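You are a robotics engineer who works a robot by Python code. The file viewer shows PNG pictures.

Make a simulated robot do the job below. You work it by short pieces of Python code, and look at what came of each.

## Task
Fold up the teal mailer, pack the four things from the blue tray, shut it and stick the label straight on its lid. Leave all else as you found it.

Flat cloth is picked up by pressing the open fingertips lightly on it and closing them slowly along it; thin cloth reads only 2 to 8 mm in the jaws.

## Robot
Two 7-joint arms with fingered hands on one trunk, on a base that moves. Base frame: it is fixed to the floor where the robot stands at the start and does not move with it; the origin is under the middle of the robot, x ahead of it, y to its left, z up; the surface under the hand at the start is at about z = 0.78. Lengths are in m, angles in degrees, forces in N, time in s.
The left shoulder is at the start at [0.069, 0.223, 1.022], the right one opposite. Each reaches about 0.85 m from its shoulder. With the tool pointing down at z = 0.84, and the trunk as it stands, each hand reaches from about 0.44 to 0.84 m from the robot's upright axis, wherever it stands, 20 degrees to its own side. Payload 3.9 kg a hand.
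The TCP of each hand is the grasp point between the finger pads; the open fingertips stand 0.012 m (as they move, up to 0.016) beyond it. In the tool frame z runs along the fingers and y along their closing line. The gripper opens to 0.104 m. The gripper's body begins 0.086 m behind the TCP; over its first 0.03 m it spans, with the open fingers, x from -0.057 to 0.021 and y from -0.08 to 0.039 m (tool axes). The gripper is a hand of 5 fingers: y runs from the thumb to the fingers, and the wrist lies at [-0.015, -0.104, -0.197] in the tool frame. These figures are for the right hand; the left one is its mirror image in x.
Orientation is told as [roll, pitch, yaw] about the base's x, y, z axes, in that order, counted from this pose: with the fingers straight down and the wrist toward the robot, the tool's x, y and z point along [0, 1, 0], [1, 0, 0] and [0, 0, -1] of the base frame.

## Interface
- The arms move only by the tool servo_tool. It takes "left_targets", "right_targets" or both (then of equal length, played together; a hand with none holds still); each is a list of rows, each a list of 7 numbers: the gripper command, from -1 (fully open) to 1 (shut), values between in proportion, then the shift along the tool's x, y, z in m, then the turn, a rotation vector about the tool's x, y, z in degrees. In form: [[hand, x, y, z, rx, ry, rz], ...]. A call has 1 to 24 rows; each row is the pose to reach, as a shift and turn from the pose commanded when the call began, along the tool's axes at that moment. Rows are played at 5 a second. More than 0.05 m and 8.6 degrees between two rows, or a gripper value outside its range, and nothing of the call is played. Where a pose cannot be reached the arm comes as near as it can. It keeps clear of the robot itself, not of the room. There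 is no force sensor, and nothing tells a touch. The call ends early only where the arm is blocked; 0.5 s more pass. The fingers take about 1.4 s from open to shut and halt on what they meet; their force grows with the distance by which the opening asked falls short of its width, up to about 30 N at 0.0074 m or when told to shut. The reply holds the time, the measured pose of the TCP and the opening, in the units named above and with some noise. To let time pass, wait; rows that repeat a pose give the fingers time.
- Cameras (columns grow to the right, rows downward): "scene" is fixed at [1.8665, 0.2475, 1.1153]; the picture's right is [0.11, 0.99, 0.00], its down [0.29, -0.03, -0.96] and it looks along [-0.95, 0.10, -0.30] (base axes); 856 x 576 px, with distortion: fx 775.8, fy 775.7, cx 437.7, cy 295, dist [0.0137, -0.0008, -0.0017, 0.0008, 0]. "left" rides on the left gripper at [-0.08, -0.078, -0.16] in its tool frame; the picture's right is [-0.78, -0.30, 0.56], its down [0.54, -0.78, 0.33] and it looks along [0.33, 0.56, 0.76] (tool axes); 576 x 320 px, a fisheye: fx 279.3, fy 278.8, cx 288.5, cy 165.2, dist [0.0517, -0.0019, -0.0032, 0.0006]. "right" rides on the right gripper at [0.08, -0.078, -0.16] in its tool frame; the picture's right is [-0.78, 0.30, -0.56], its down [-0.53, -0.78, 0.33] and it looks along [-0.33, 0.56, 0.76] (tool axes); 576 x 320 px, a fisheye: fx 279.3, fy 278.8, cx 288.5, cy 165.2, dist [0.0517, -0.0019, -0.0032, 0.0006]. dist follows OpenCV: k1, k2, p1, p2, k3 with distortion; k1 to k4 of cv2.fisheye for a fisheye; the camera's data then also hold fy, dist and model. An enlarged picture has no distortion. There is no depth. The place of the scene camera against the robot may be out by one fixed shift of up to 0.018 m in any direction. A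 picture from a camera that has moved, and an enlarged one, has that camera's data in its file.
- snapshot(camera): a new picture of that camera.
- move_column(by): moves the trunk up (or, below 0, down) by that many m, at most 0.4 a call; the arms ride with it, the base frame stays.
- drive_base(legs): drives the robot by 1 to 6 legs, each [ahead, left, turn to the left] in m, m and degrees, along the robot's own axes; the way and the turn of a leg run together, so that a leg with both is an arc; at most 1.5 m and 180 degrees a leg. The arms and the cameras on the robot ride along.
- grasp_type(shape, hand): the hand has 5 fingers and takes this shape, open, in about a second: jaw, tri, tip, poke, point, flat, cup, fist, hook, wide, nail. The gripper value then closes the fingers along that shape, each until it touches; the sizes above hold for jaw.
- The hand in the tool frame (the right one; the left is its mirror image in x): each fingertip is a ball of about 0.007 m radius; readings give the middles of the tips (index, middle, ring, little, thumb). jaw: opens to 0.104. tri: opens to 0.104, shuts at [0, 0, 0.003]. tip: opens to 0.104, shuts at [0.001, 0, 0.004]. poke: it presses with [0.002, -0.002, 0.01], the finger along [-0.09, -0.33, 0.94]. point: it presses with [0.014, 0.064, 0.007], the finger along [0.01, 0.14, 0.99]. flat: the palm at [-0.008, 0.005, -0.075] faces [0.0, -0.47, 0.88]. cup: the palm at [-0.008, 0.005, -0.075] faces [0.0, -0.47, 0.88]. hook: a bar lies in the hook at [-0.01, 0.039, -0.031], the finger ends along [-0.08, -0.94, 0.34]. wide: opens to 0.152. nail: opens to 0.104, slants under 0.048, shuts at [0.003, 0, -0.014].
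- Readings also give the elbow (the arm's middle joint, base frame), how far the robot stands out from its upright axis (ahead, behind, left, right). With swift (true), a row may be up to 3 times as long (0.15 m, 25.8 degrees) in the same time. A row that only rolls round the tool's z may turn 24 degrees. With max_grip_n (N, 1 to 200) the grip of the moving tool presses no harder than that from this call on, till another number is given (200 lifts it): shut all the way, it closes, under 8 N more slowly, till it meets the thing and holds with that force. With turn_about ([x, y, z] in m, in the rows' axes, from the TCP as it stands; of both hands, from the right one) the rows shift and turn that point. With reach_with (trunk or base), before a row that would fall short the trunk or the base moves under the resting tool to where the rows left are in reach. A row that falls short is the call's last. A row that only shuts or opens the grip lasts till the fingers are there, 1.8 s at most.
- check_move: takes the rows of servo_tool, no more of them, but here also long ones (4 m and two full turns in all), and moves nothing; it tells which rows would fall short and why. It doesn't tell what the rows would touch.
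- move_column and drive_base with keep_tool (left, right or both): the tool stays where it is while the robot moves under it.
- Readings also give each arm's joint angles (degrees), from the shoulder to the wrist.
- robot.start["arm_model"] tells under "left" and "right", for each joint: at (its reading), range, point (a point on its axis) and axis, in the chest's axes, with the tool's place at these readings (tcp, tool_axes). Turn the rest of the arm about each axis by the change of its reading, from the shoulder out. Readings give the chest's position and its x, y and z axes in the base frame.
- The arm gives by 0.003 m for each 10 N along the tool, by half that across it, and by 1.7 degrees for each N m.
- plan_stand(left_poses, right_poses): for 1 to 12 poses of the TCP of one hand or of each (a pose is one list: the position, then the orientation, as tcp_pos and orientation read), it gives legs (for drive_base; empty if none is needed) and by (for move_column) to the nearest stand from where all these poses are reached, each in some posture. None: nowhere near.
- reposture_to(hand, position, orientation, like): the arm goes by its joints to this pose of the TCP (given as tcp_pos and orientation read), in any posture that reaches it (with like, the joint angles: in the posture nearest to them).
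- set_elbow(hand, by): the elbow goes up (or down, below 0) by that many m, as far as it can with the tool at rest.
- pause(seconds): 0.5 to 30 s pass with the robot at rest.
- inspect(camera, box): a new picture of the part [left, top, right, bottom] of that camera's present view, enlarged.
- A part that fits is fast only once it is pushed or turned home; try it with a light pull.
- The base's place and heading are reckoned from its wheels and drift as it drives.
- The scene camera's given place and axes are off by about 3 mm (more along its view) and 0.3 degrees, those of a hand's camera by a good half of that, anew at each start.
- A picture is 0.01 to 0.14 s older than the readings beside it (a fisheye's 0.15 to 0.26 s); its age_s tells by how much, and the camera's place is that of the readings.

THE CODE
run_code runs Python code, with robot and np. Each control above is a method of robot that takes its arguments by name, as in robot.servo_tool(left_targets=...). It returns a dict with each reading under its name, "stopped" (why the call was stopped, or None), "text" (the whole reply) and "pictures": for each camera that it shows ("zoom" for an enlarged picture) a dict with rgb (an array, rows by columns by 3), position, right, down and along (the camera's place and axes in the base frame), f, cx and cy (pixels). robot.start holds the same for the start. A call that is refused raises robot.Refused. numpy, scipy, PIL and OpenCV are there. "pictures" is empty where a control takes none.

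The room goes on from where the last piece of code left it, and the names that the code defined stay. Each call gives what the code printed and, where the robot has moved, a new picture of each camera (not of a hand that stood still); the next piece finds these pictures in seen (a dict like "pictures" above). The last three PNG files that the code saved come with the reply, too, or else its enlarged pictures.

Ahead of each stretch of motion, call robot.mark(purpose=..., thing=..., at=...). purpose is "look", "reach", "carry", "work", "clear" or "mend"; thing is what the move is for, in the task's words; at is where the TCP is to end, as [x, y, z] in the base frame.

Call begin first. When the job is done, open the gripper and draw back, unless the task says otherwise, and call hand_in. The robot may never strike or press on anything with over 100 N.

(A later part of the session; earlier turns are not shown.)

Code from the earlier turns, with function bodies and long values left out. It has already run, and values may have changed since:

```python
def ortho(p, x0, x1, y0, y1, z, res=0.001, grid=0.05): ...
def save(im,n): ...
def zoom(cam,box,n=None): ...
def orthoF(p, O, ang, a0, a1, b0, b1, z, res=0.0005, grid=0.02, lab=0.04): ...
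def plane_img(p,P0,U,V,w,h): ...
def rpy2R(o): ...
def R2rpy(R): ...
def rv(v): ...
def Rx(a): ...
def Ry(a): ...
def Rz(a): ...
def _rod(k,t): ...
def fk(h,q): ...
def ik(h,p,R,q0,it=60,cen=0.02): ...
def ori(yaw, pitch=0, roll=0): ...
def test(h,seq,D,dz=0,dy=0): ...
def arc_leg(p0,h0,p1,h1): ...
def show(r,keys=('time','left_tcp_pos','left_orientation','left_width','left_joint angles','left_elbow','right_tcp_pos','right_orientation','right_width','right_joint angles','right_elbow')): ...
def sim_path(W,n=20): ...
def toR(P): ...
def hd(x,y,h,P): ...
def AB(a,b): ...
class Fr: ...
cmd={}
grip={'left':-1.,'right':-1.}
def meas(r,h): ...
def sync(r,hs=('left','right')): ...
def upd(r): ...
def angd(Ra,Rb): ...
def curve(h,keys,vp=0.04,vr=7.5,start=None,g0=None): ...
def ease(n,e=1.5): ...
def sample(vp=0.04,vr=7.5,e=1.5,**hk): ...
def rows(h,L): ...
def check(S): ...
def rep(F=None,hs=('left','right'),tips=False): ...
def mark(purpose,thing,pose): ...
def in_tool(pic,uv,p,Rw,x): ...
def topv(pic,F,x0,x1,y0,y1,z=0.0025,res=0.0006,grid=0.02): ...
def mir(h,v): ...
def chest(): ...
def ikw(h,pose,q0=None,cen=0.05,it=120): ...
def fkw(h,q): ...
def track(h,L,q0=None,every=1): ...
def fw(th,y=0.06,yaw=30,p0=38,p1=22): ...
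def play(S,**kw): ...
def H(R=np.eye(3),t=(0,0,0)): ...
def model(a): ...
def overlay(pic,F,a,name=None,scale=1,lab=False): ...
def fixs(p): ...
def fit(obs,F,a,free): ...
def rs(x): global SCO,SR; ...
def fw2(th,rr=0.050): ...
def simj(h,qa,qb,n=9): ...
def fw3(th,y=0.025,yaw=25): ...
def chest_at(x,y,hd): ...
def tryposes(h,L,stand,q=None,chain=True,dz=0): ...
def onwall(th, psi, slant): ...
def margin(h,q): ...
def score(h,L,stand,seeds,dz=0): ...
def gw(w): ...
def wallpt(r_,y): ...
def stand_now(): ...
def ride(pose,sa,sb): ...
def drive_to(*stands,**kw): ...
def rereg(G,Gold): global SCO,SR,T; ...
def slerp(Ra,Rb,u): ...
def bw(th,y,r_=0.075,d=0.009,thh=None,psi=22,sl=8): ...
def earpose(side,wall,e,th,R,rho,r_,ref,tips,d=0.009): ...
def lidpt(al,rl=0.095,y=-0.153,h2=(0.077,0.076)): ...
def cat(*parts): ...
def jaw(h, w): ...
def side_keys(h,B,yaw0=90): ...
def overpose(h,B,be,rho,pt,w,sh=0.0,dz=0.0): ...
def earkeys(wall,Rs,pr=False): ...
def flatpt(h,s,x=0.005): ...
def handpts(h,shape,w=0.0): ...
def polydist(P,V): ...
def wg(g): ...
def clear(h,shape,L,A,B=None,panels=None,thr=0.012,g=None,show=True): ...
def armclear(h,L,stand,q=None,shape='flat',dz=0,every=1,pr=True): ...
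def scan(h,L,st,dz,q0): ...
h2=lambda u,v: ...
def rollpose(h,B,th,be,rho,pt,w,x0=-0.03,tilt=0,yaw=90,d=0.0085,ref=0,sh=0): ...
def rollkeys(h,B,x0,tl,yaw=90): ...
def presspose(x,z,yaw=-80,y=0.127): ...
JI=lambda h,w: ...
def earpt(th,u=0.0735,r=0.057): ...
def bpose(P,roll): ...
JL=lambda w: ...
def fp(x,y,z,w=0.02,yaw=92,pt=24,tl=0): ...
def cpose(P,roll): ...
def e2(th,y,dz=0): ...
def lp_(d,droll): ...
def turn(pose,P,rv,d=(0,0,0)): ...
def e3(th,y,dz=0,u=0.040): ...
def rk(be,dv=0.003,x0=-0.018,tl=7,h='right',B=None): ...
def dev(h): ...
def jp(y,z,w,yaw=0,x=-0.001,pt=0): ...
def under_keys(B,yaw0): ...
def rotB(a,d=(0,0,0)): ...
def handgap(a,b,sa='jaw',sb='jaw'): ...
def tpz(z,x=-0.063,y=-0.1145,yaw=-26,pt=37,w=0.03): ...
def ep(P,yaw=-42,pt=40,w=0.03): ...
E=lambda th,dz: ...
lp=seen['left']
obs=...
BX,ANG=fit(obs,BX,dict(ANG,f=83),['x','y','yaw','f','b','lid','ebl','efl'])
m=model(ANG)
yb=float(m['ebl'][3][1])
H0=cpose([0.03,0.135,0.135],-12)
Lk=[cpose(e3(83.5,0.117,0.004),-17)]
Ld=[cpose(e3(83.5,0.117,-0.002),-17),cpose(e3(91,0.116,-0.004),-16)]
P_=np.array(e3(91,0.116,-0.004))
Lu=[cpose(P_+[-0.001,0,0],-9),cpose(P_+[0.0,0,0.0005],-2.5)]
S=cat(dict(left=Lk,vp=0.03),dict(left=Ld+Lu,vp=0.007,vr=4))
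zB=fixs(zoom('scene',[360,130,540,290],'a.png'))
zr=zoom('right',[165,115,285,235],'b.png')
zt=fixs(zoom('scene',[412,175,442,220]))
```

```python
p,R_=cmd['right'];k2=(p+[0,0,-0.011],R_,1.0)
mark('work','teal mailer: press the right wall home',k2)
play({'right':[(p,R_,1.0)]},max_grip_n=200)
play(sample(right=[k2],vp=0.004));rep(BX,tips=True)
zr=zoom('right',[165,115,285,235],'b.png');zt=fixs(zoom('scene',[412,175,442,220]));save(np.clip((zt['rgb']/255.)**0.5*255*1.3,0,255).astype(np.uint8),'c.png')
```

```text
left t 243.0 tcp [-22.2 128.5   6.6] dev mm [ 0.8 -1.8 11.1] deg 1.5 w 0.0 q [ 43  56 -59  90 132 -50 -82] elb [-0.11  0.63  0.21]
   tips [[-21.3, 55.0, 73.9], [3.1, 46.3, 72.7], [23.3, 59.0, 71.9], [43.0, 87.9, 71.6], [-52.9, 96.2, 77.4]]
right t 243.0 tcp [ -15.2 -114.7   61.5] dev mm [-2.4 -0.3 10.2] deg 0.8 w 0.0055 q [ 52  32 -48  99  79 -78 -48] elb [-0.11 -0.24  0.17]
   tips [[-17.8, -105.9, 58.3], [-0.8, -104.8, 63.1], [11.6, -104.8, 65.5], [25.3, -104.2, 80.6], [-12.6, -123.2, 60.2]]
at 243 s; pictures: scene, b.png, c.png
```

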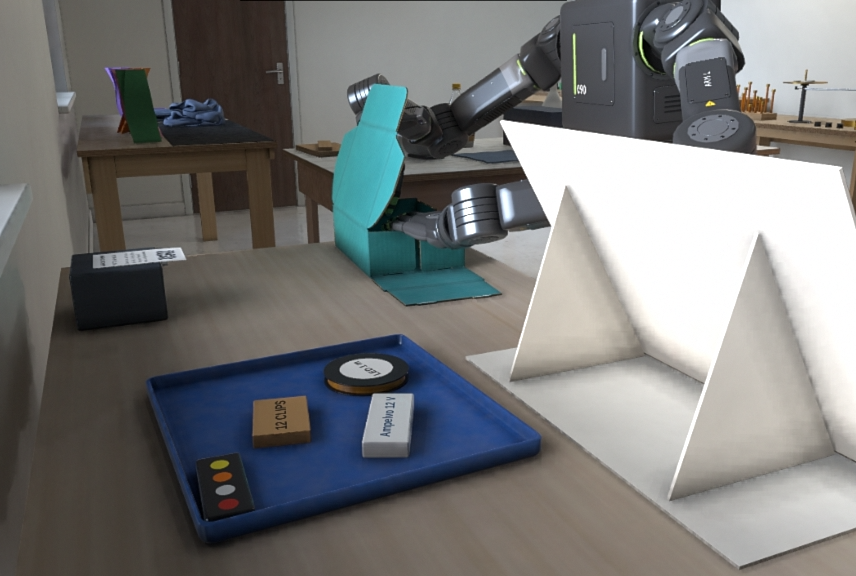

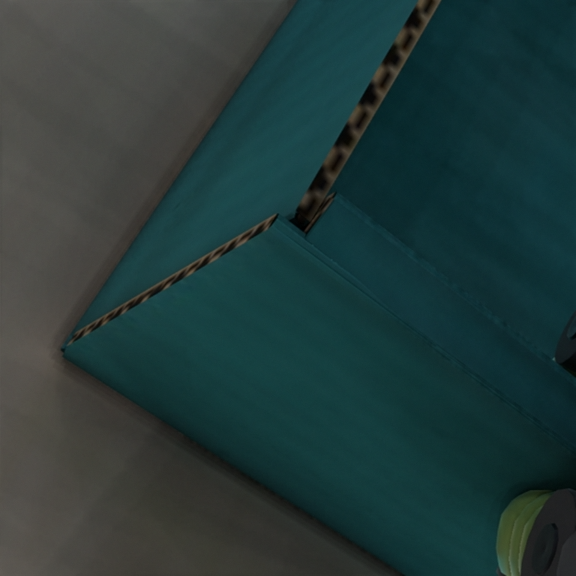

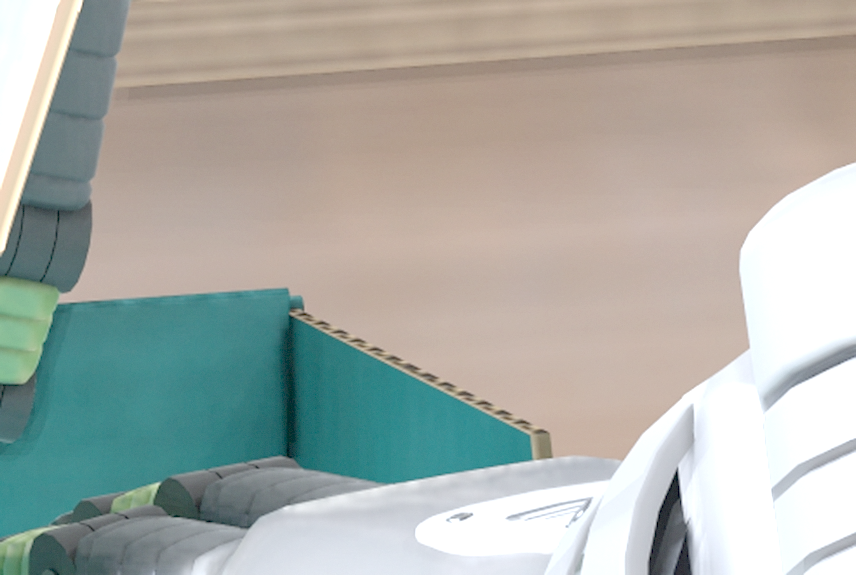

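```python
p,R_=cmd['right'];k1=(p+[0,0,0.010],R_,1.0);k2=(p+[0,0,0.016],R_,gw(0.03));k3=(p+[0,0,0.044],R_,gw(0.03))
pl,Rl=cmd['left']
mark('clear','teal mailer: let go of the right wall',k3)
play({'right':[k1,(k1[0],R_,gw(0.015)),(k1[0],R_,gw(0.03)),k2],'left':[(pl+[0,0,0.003],Rl,-1.0)]*4});rep(BX,tips=True)
zr=zoom('right',[165,115,285,235],'b.png');zt=fixs(zoom('scene',[412,175,442,220]));save(np.clip((zt['rgb']/255.)**0.5*255*1.3,0,255).astype(np.uint8),'c.png');zl=zoom('left',[210,0,350,140],'a.png')
```

```text
left t 245.8 tcp [-22.1 129.    6.9] dev mm [ 0.8 -1.3  8.4] deg 0.8 w 0.0 q [ 43  56 -58  91 132 -50 -83] elb [-0.11  0.64  0.21]
   tips [[-22.4, 55.5, 74.1], [2.0, 46.7, 73.4], [22.2, 59.3, 72.8], [40.8, 88.0, 69.7], [-53.8, 96.6, 77.7]]
right t 245.8 tcp [ -15.2 -114.9   68.5] dev mm [-2.4 -0.5  1.2] deg 0.2 w 0.0286 q [ 53  32 -48 100  79 -79 -46] elb [-0.11 -0.24  0.17]
   tips [[-21.1, -91.7, 63.9], [-4.2, -94.2, 66.1], [12.1, -92.0, 72.4], [24.7, -90.1, 86.6], [-14.0, -137.5, 65.6]]
at 246 s; pictures: scene, right, b.png, c.png, a.png
```

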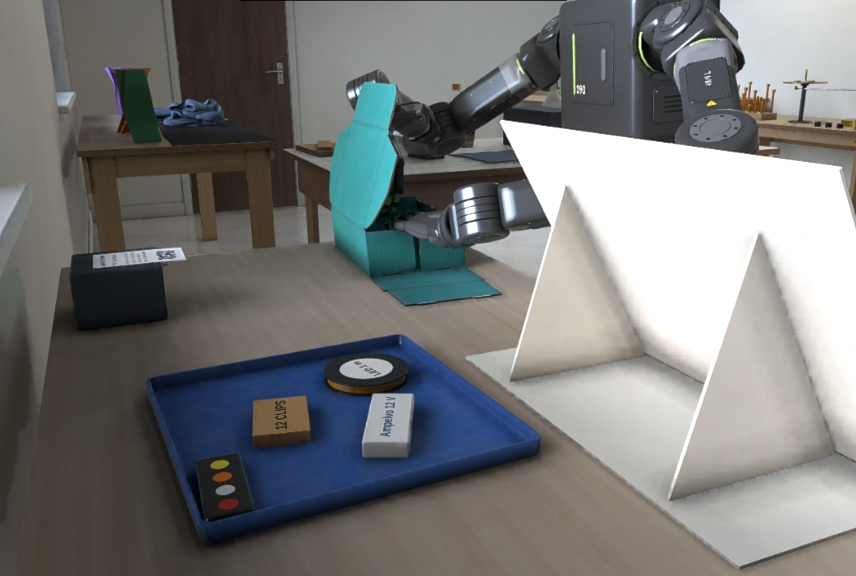

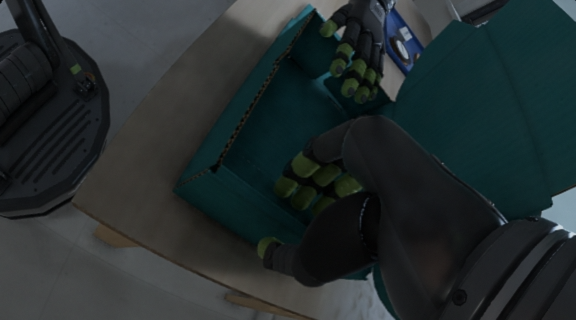

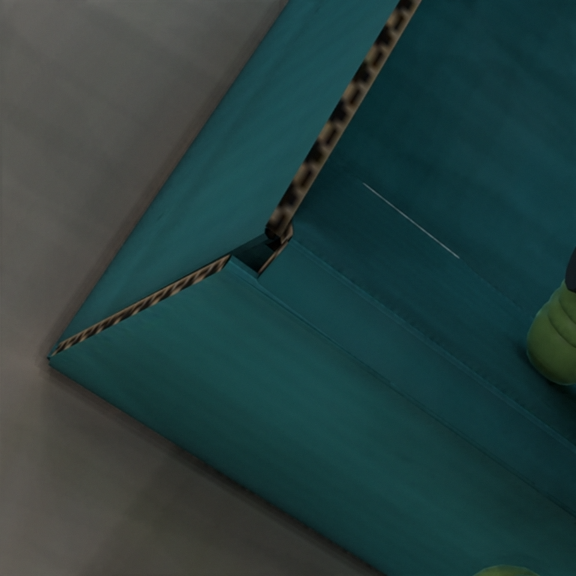

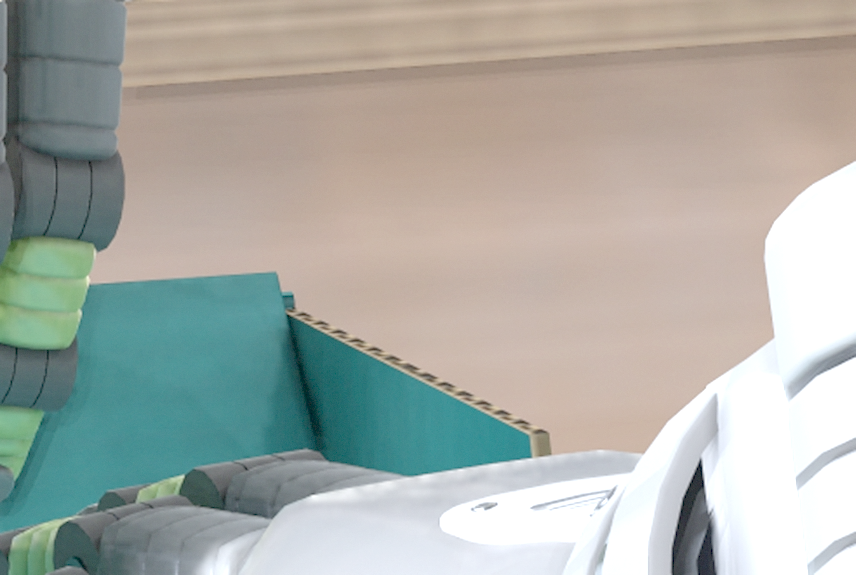

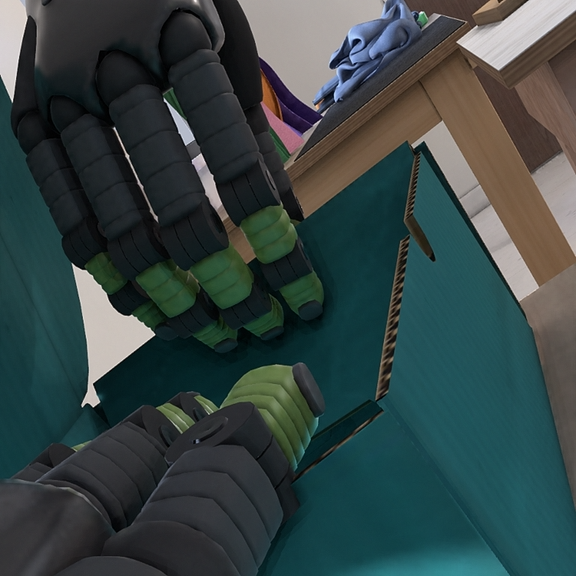

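```python
zB=fixs(zoom('scene',[360,130,540,290],'a.png'));zr2=zoom('right',[290,0,420,130],'b.png')
```

```text
at 246 s; pictures: a.png, b.png
```

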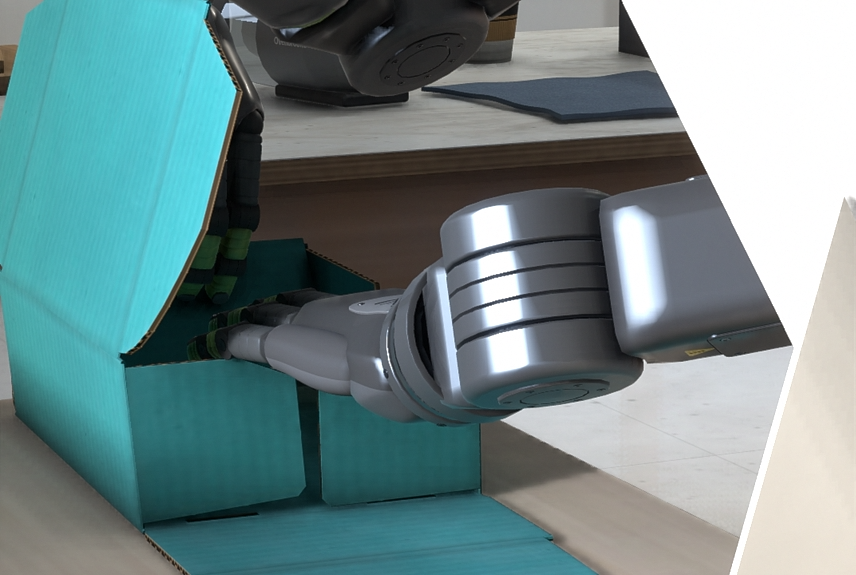

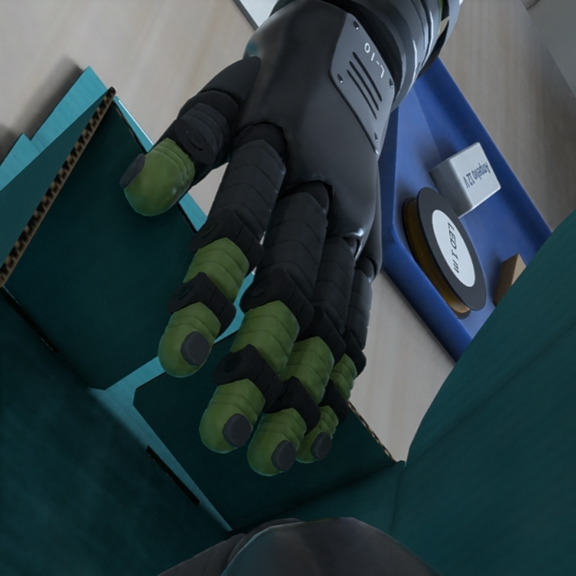

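```python
BX=BX.sub(0.001,0,0.3)
def e4(th,dz): return np.array(e3(th,0.116,dz,0.036))
Lk=[cpose(e4(85,0.004)+[-0.006,0,0],-12),cpose(e4(84,0.002),-16)]
Ld=[cpose(e4(84,-0.002),-16),cpose(e4(92,-0.003),-16)]
Lu=[cpose(e4(92,-0.003)+[-0.001,0,0],-10),cpose(e4(92,-0.003)+[-0.002,0,0.0],-5)]
Rk=[rk(142,x0=-0.016,tl=11),rk(152,x0=-0.016,tl=11)]
S=cat(dict(left=Lk,right=Rk,vp=0.014,vr=5),dict(left=Ld+Lu,vp=0.007,vr=4));print(len(S['left']))
mark('mend','teal mailer: stand both walls upright by the left ears',Lu[-1])
play(S);rep(BX,tips=True)
zB=fixs(zoom('scene',[360,130,540,290],'a.png'));zr2=zoom('right',[290,0,420,130],'b.png')
```

```text
10
left t 249.4 tcp [-20.3 128.8   6.6] dev mm [ 5.3 -1.1  8.6] deg 1.0 w 0.0 q [ 43  55 -58  89 131 -52 -80] elb [-0.11  0.63  0.2 ]
   tips [[-16.9, 55.3, 73.7], [7.4, 46.6, 71.7], [27.5, 59.2, 70.1], [47.4, 87.6, 68.8], [-47.4, 96.9, 78.9]]
right t 249.4 tcp [ -14.5 -105.6   42.8] dev mm [-4.  -1.9 -0.5] deg 0.3 w 0.0299 q [ 47  33 -47 101  76 -72 -50] elb [-0.13 -0.24  0.16]
   tips [[-20.2, -83.5, 39.6], [-3.5, -83.2, 42.2], [12.3, -82.8, 49.2], [24.8, -82.1, 63.8], [-13.4, -128.0, 38.5]]
at 249 s; pictures: scene, right, left, a.png, b.png
```

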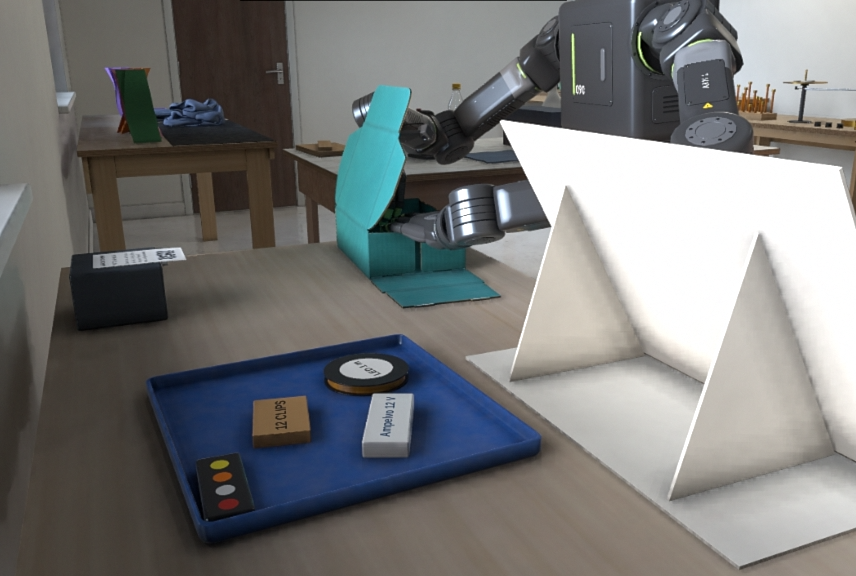

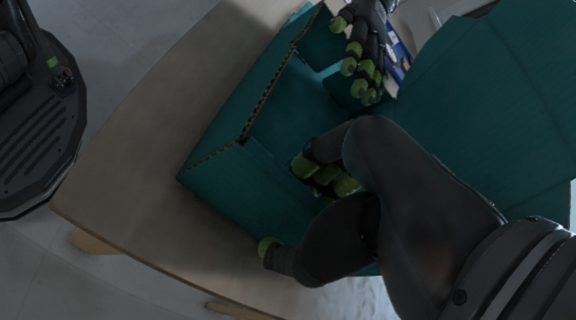

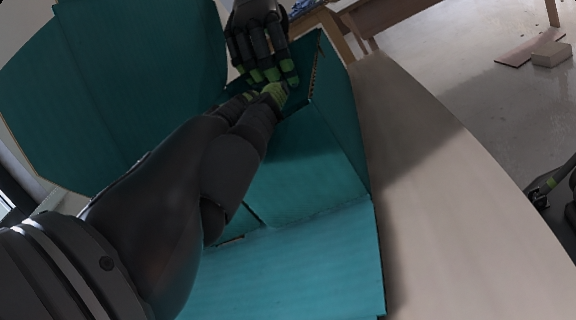

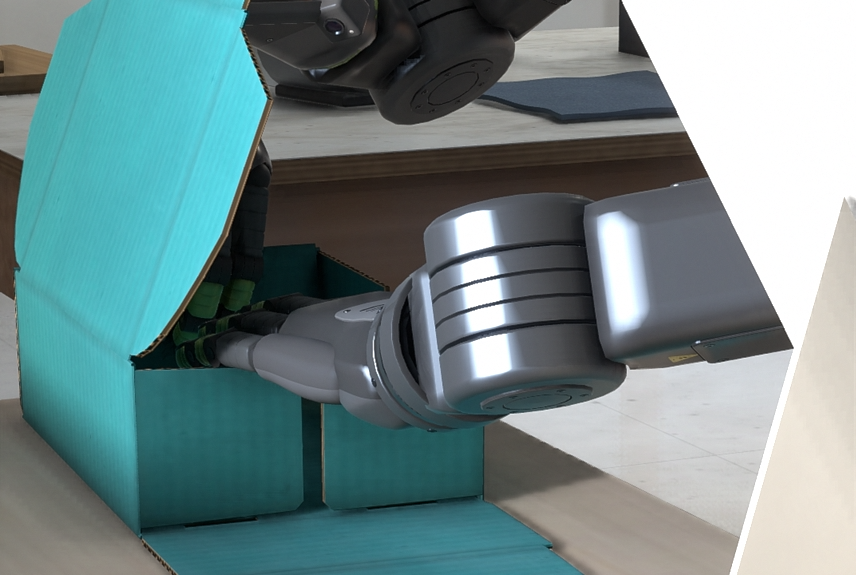

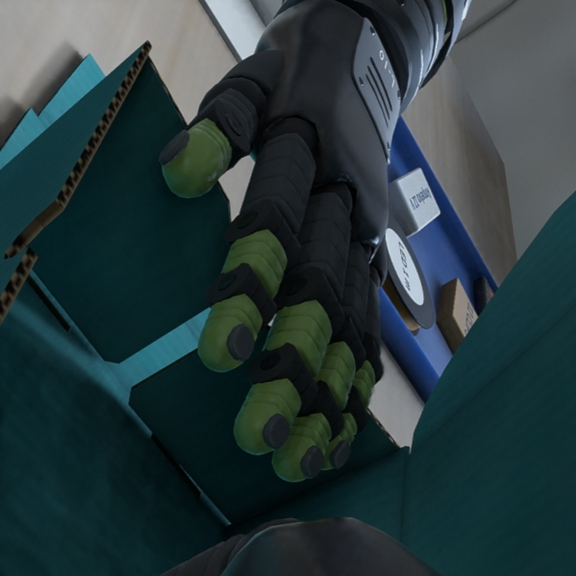

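```python
lp=seen['left'];rp=seen['right'];zr=zoom('right',[165,115,285,235],'b.png')
obs=[(zB,(484,498),'f',0),(zB,(132,360),'b',2),(zB,(141,537),'b',3),(zB,(271,98),'dl',4),(zB,(23,417),'b',0),(zB,(552,547),'sl',2),(zB,(184,527),'slotlb',1),(zB,(257,521),'slotlb',0),(zB,(367,508),'slotlf',1),(zB,(437,502),'slotlf',0),(zB,(320,250),'f',2),(zB,(17,267),'b',1),
 (zr2,(149,43),'f',1),(zr2,(410,449),'b',2),(zr2,(90,55),'il',2),(rp,(176,179),'sr',0),(rp,(241,143),'f',2),(lp,(371,199),'f',0),(lp,(312,101),'f',1),(lp,(385,314),'sl',2)]
BX,ANG=fit(obs,BX,dict(ANG,f=90,b=89,ebl=100,efl=100),['x','y','yaw','f','b','lid']);rep(BX,tips=True)
overlay(zB,BX,ANG,'a.png',1.4);overlay(zr,BX,ANG,'b.png',1.5)
```

```text
fit {'x': 1.9, 'y': 11.6, 'yaw': -1.4, 'f': -0.2, 'b': 0.6, 'lid': -1.4} -> {'f': 89.8, 'b': 89.6, 'lid': 20.7} T [0.1482 0.1746] -3.5 res [-1.2  1.8  1.2  1.8 -0.2 -1.1 -0.3  0.8 -0.6 -1.2 -0.4  0.2  0.7  0.5
 -0.4  0.2  0.4  1.3 -0.8  1.1 -1.5 -0.3 -1.   0.7 -0.2  1.  -1.7  0.6
 -2.5  1.2  0.8 -3.1  0.2 -3.2 -0.7 -2.7 -1.2 -2.4 -0.1 -1. ]
left t 249.4 tcp [-24.9 116.7   6.6] dev mm [ 5.3 -0.9  8.6] deg 1.0 w 0.0 q [ 43  55 -58  89 131 -52 -80] elb [-0.11  0.63  0.2 ]
   tips [[-19.8, 43.2, 73.7], [4.7, 35.1, 71.7], [24.5, 48.2, 70.1], [43.7, 77.1, 68.8], [-51.3, 84.1, 78.9]]
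right t 249.4 tcp [ -13.6 -117.6   42.8] dev mm [-3.9 -1.9 -0.5] deg 0.3 w 0.0299 q [ 47  33 -47 101  76 -72 -50] elb [-0.13 -0.24  0.16]
   tips [[-19.8, -95.6, 39.6], [-3.1, -94.9, 42.2], [12.7, -94.1, 49.2], [25.2, -93.1, 63.8], [-11.9, -139.9, 38.5]]
at 249 s; pictures: a.png, b.png
```

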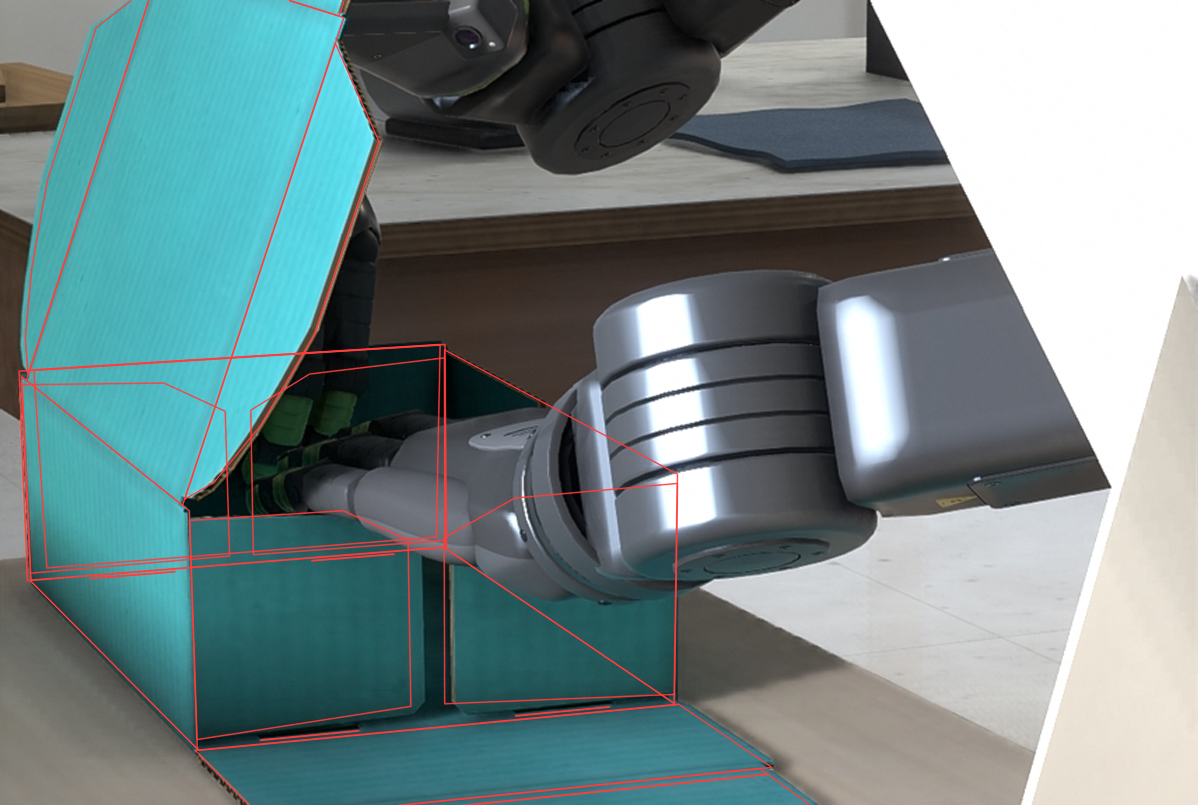

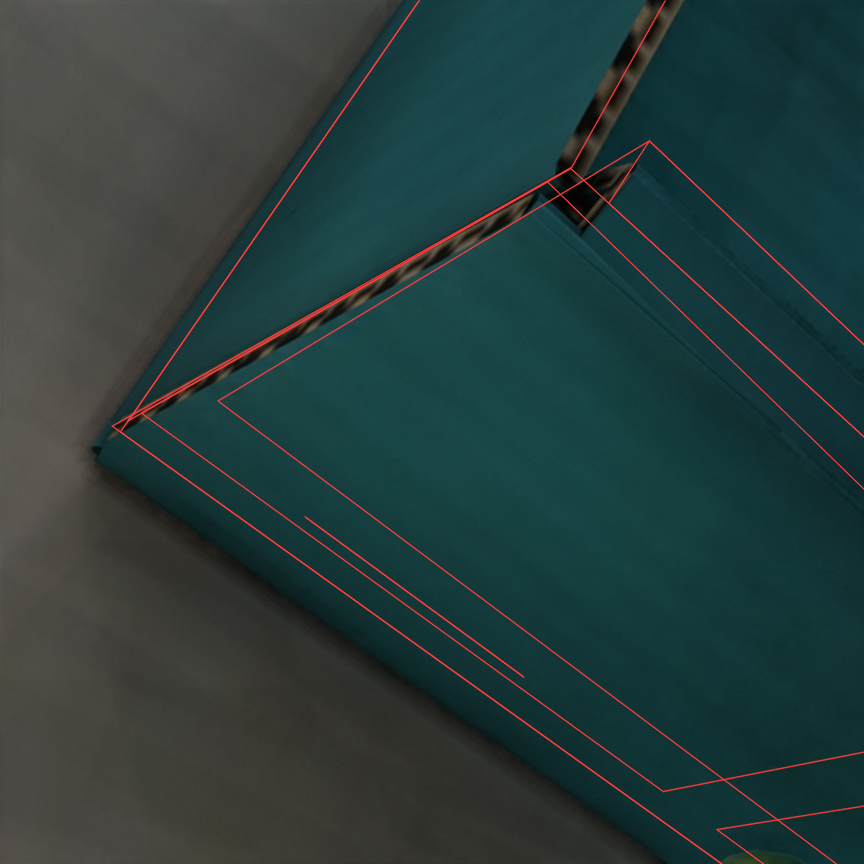

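```python
import inspect as _i
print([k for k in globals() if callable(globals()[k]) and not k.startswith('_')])
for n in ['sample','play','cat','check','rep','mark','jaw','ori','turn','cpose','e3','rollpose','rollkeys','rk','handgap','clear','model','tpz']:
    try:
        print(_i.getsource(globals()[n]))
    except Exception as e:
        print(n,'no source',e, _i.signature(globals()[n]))
rep(BX)
zB=fixs(zoom('scene',[360,130,540,290]))
```

```text
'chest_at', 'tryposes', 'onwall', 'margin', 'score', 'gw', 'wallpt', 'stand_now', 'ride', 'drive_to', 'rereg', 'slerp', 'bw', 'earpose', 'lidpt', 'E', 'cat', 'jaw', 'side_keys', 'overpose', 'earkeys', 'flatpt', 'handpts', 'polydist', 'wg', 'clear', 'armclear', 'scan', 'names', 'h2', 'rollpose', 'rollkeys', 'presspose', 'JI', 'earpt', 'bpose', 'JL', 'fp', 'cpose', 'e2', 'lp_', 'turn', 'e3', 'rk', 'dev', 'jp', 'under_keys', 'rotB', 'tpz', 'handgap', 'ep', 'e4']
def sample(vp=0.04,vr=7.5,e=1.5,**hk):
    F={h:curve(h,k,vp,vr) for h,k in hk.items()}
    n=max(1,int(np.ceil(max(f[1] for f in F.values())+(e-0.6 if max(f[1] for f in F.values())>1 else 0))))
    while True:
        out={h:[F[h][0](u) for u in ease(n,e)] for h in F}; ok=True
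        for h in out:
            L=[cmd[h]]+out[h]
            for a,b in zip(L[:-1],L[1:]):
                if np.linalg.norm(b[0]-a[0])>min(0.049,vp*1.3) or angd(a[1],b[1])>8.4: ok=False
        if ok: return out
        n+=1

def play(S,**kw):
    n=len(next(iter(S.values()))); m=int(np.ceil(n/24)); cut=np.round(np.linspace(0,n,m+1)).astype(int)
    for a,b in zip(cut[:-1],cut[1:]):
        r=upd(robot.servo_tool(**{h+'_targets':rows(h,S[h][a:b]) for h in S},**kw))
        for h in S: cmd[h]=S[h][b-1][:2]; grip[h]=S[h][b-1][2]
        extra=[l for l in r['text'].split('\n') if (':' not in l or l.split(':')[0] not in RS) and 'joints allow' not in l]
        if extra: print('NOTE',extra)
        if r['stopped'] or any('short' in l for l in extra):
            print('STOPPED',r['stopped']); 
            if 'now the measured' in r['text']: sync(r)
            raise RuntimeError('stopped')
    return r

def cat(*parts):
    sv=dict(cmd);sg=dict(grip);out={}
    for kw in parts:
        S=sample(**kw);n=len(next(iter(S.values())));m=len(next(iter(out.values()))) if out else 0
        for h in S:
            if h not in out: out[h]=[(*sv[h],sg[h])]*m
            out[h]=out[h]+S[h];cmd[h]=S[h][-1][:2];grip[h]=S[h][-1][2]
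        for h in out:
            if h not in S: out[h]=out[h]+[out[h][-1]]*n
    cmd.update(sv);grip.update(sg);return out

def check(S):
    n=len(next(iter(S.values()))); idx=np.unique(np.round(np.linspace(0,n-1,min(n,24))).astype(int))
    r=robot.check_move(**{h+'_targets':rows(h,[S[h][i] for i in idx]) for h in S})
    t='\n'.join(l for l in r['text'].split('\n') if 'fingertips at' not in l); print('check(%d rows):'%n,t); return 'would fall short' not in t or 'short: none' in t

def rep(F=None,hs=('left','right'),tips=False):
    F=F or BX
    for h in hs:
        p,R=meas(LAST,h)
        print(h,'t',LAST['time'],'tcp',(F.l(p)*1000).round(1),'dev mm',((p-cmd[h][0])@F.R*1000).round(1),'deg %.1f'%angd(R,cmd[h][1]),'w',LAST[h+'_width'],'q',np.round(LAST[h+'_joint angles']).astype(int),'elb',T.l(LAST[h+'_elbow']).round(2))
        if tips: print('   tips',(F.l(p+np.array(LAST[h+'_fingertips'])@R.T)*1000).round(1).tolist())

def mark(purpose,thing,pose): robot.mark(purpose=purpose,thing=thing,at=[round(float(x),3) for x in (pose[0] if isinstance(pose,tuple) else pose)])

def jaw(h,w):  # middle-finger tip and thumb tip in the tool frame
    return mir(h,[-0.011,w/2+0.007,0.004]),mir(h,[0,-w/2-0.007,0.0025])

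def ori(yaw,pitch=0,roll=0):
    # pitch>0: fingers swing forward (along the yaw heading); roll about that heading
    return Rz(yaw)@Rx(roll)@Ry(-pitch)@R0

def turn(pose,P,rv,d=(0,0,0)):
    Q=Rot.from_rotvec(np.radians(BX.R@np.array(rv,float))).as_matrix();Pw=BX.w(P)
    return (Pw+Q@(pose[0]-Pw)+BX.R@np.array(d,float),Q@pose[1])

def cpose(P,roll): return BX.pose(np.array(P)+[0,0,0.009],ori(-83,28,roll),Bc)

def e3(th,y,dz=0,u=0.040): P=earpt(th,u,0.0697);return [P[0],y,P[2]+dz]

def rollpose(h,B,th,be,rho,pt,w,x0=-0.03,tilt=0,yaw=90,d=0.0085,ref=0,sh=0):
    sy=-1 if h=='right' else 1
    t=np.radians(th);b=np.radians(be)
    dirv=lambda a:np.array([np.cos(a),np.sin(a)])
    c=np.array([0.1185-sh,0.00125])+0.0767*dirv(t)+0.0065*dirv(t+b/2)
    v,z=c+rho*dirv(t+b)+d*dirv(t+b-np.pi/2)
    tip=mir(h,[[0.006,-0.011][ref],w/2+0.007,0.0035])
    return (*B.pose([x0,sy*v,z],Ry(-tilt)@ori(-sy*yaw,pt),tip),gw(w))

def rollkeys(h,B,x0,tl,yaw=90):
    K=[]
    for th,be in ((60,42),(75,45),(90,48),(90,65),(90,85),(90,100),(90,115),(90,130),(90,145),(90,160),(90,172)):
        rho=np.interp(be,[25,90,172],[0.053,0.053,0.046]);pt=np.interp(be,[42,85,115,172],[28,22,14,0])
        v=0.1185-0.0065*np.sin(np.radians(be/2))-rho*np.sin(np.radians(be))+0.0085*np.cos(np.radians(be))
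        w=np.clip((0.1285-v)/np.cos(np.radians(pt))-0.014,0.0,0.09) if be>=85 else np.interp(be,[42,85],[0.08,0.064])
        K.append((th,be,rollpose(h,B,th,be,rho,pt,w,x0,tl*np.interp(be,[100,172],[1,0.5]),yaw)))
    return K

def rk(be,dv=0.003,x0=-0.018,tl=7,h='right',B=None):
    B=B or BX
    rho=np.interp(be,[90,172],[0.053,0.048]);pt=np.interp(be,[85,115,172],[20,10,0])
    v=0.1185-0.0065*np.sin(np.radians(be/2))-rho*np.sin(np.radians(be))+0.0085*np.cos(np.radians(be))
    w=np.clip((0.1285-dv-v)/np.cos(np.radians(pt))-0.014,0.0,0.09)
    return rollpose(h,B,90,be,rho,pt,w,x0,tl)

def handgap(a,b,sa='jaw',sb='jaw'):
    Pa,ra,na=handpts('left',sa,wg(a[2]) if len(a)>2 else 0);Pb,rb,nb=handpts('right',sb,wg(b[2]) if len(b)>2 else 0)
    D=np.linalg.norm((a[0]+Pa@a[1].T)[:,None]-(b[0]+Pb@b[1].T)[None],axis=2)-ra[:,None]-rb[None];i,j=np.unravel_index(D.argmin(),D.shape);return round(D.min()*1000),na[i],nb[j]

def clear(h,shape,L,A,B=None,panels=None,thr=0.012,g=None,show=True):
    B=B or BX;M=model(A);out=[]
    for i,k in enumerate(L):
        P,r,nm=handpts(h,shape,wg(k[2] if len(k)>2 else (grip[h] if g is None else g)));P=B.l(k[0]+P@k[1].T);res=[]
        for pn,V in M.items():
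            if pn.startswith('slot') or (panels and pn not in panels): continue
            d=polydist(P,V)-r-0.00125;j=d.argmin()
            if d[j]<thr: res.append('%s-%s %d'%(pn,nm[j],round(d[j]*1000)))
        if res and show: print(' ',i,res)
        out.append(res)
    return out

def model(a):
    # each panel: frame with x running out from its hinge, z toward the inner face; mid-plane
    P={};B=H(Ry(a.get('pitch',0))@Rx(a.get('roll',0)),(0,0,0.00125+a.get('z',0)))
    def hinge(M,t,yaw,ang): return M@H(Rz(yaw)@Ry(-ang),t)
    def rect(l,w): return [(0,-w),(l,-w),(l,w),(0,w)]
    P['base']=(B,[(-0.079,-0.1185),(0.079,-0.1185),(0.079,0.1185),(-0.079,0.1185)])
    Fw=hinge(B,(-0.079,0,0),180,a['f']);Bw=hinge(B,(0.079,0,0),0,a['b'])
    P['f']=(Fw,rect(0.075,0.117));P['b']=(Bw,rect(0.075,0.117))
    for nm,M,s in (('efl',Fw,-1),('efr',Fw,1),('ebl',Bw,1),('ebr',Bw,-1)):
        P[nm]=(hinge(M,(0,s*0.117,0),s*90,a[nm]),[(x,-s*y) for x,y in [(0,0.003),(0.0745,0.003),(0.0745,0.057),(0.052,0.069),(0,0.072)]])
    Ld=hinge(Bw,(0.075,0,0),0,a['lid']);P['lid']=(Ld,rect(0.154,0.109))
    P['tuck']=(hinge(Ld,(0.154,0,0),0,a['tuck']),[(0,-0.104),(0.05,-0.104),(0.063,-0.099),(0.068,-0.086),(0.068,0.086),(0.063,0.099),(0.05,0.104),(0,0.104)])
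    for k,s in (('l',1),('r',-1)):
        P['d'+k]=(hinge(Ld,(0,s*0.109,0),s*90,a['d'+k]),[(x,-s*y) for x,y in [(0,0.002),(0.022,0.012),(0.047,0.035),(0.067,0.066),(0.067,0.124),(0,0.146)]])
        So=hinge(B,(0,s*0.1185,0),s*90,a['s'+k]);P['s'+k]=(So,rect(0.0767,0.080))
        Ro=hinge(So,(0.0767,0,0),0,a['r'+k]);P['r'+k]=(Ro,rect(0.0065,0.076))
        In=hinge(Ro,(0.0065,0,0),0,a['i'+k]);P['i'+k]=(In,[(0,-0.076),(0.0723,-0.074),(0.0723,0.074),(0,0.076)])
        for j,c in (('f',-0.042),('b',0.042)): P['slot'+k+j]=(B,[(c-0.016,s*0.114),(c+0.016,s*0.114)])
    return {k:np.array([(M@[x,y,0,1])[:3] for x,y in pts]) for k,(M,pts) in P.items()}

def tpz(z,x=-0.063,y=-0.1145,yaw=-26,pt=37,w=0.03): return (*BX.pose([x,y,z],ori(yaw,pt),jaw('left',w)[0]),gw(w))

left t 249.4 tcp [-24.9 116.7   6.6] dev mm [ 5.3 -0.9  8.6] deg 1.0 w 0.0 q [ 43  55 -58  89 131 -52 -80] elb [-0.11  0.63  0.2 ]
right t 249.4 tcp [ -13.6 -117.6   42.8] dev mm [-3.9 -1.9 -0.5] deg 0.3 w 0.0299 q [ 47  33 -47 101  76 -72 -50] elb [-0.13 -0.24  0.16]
at 249 s; pictures: 432_zoom.png
```

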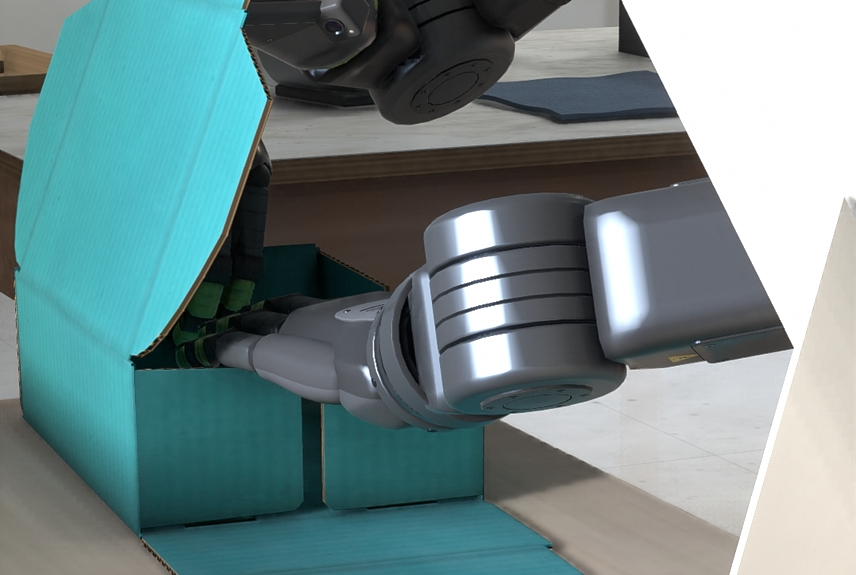

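```python
sS=robot.snapshot(camera='scene')['pictures']['scene']; sL=robot.snapshot(camera='left')['pictures']['left']; sR=robot.snapshot(camera='right')['pictures']['right']
from PIL import Image
Image.fromarray(sS['rgb']).save('s.png')
Image.fromarray(sL['rgb']).resize((1152,640),Image.LANCZOS).save('l.png')
Image.fromarray(sR['rgb']).resize((1152,640),Image.LANCZOS).save('r.png')
print(ANG)
```

```text
{'f': np.float64(89.77066971321521), 'b': np.float64(89.60993885587799), 'lid': np.float64(20.713320892301205), 'tuck': 0, 'efl': 100, 'efr': 90, 'ebl': 100, 'ebr': 90, 'sl': 0, 'sr': 90, 'rl': 0, 'rr': np.float64(79.10402312318045), 'il': 0, 'ir': 101, 'dl': 0, 'dr': 2, 'roll': 0, 'z': 0}
at 249 s; pictures: s.png, l.png, r.png
```

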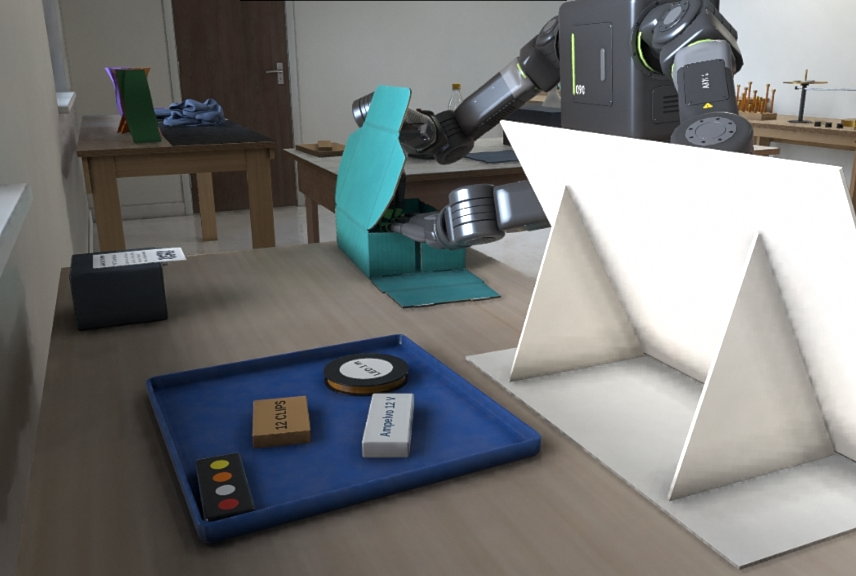

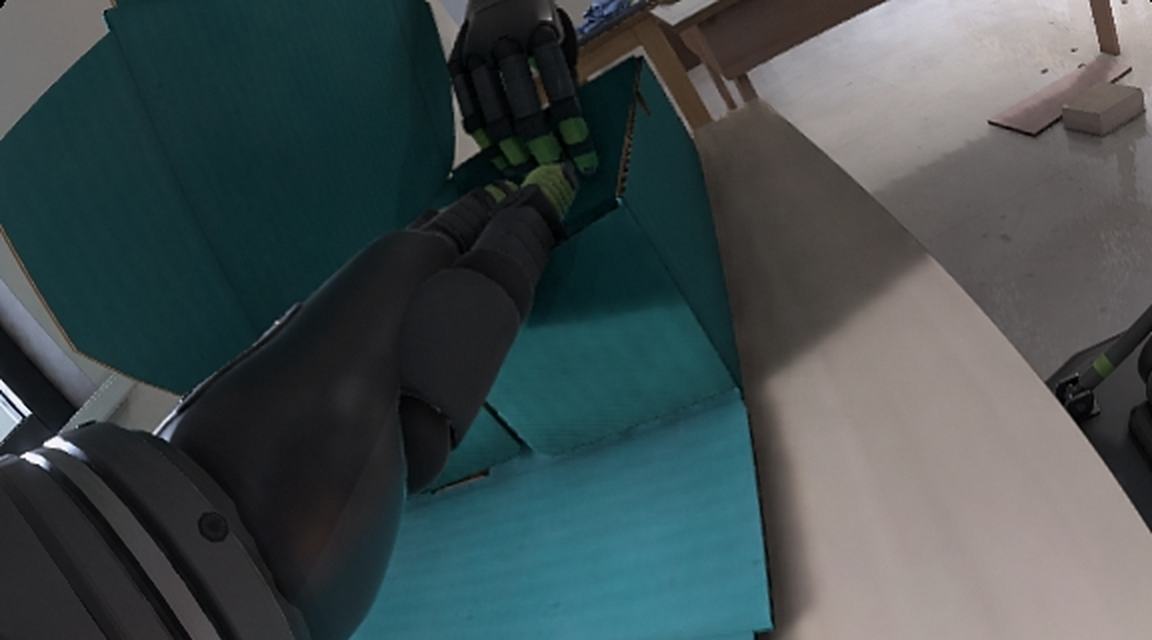

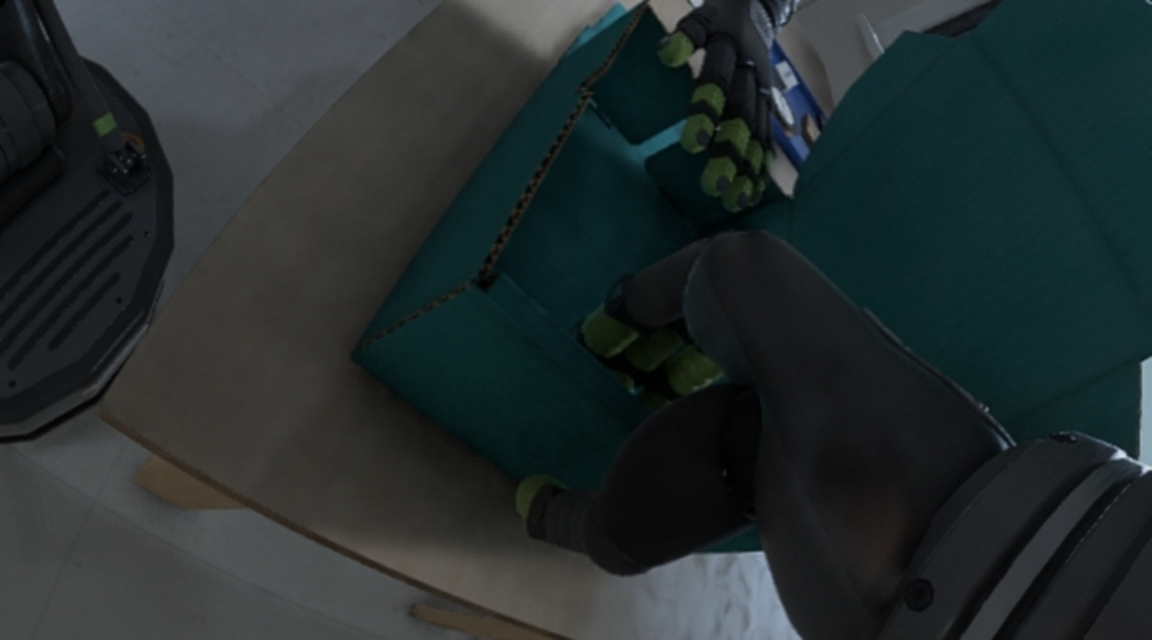

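```python
print(BX.l(cmd['right'][0])*1000, (BX.R.T@cmd['right'][1]).round(2))
p0,Q0=cmd['right']
pk=(p0+BX.R@np.array([0.002,-0.0008,-0.007]),Q0,gw(0.012))
clear('right','jaw',[pk],ANG,panels=['f','b','lid','dr','base','tuck'])
mark('work','right inner wall of the mailer',pk)
S=cat(dict(right=[pk],vp=0.004),dict(right=[(pk[0],pk[1],1.0)]))
S['right']=[k for k in S['right'] if k[2]<=gw(0.012)+1e-6]+[(pk[0],pk[1],1.0)]
print(len(S['right']))
play(S,max_grip_n=10); rep(BX,tips=True)
zB=fixs(zoom('scene',[360,130,540,290]))
zl=zoom('left',[200,10,380,150])
```

```text
[  -9.61991774 -115.61675278   43.30711873] [[-0.98 -0.04  0.19]
 [-0.02  1.    0.07]
 [-0.19  0.06 -0.98]]
4
left t 251.0 tcp [-27.7 116.3   5.6] dev mm [ 2.5 -1.3  7.6] deg 1.0 w 0.0 q [ 43  55 -58  89 131 -52 -80] elb [-0.11  0.63  0.2 ]
   tips [[-22.7, 42.9, 72.7], [1.8, 34.7, 70.7], [21.7, 47.8, 69.1], [40.9, 76.6, 67.8], [-56.7, 83.9, 77.7]]
right t 251.0 tcp [ -10.4 -121.4   35.2] dev mm [-2.8 -4.9 -1.1] deg 0.1 w 0.0171 q [ 47  33 -47 100  76 -71 -52] elb [-0.13 -0.24  0.16]
   tips [[-16.1, -107.2, 32.3], [1.7, -107.2, 35.2], [15.7, -106.3, 41.8], [28.9, -106.3, 56.2], [-11.6, -130.6, 33.7]]
at 251 s; pictures: scene, right, 437_zoom.png, 438_zoom.png
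```

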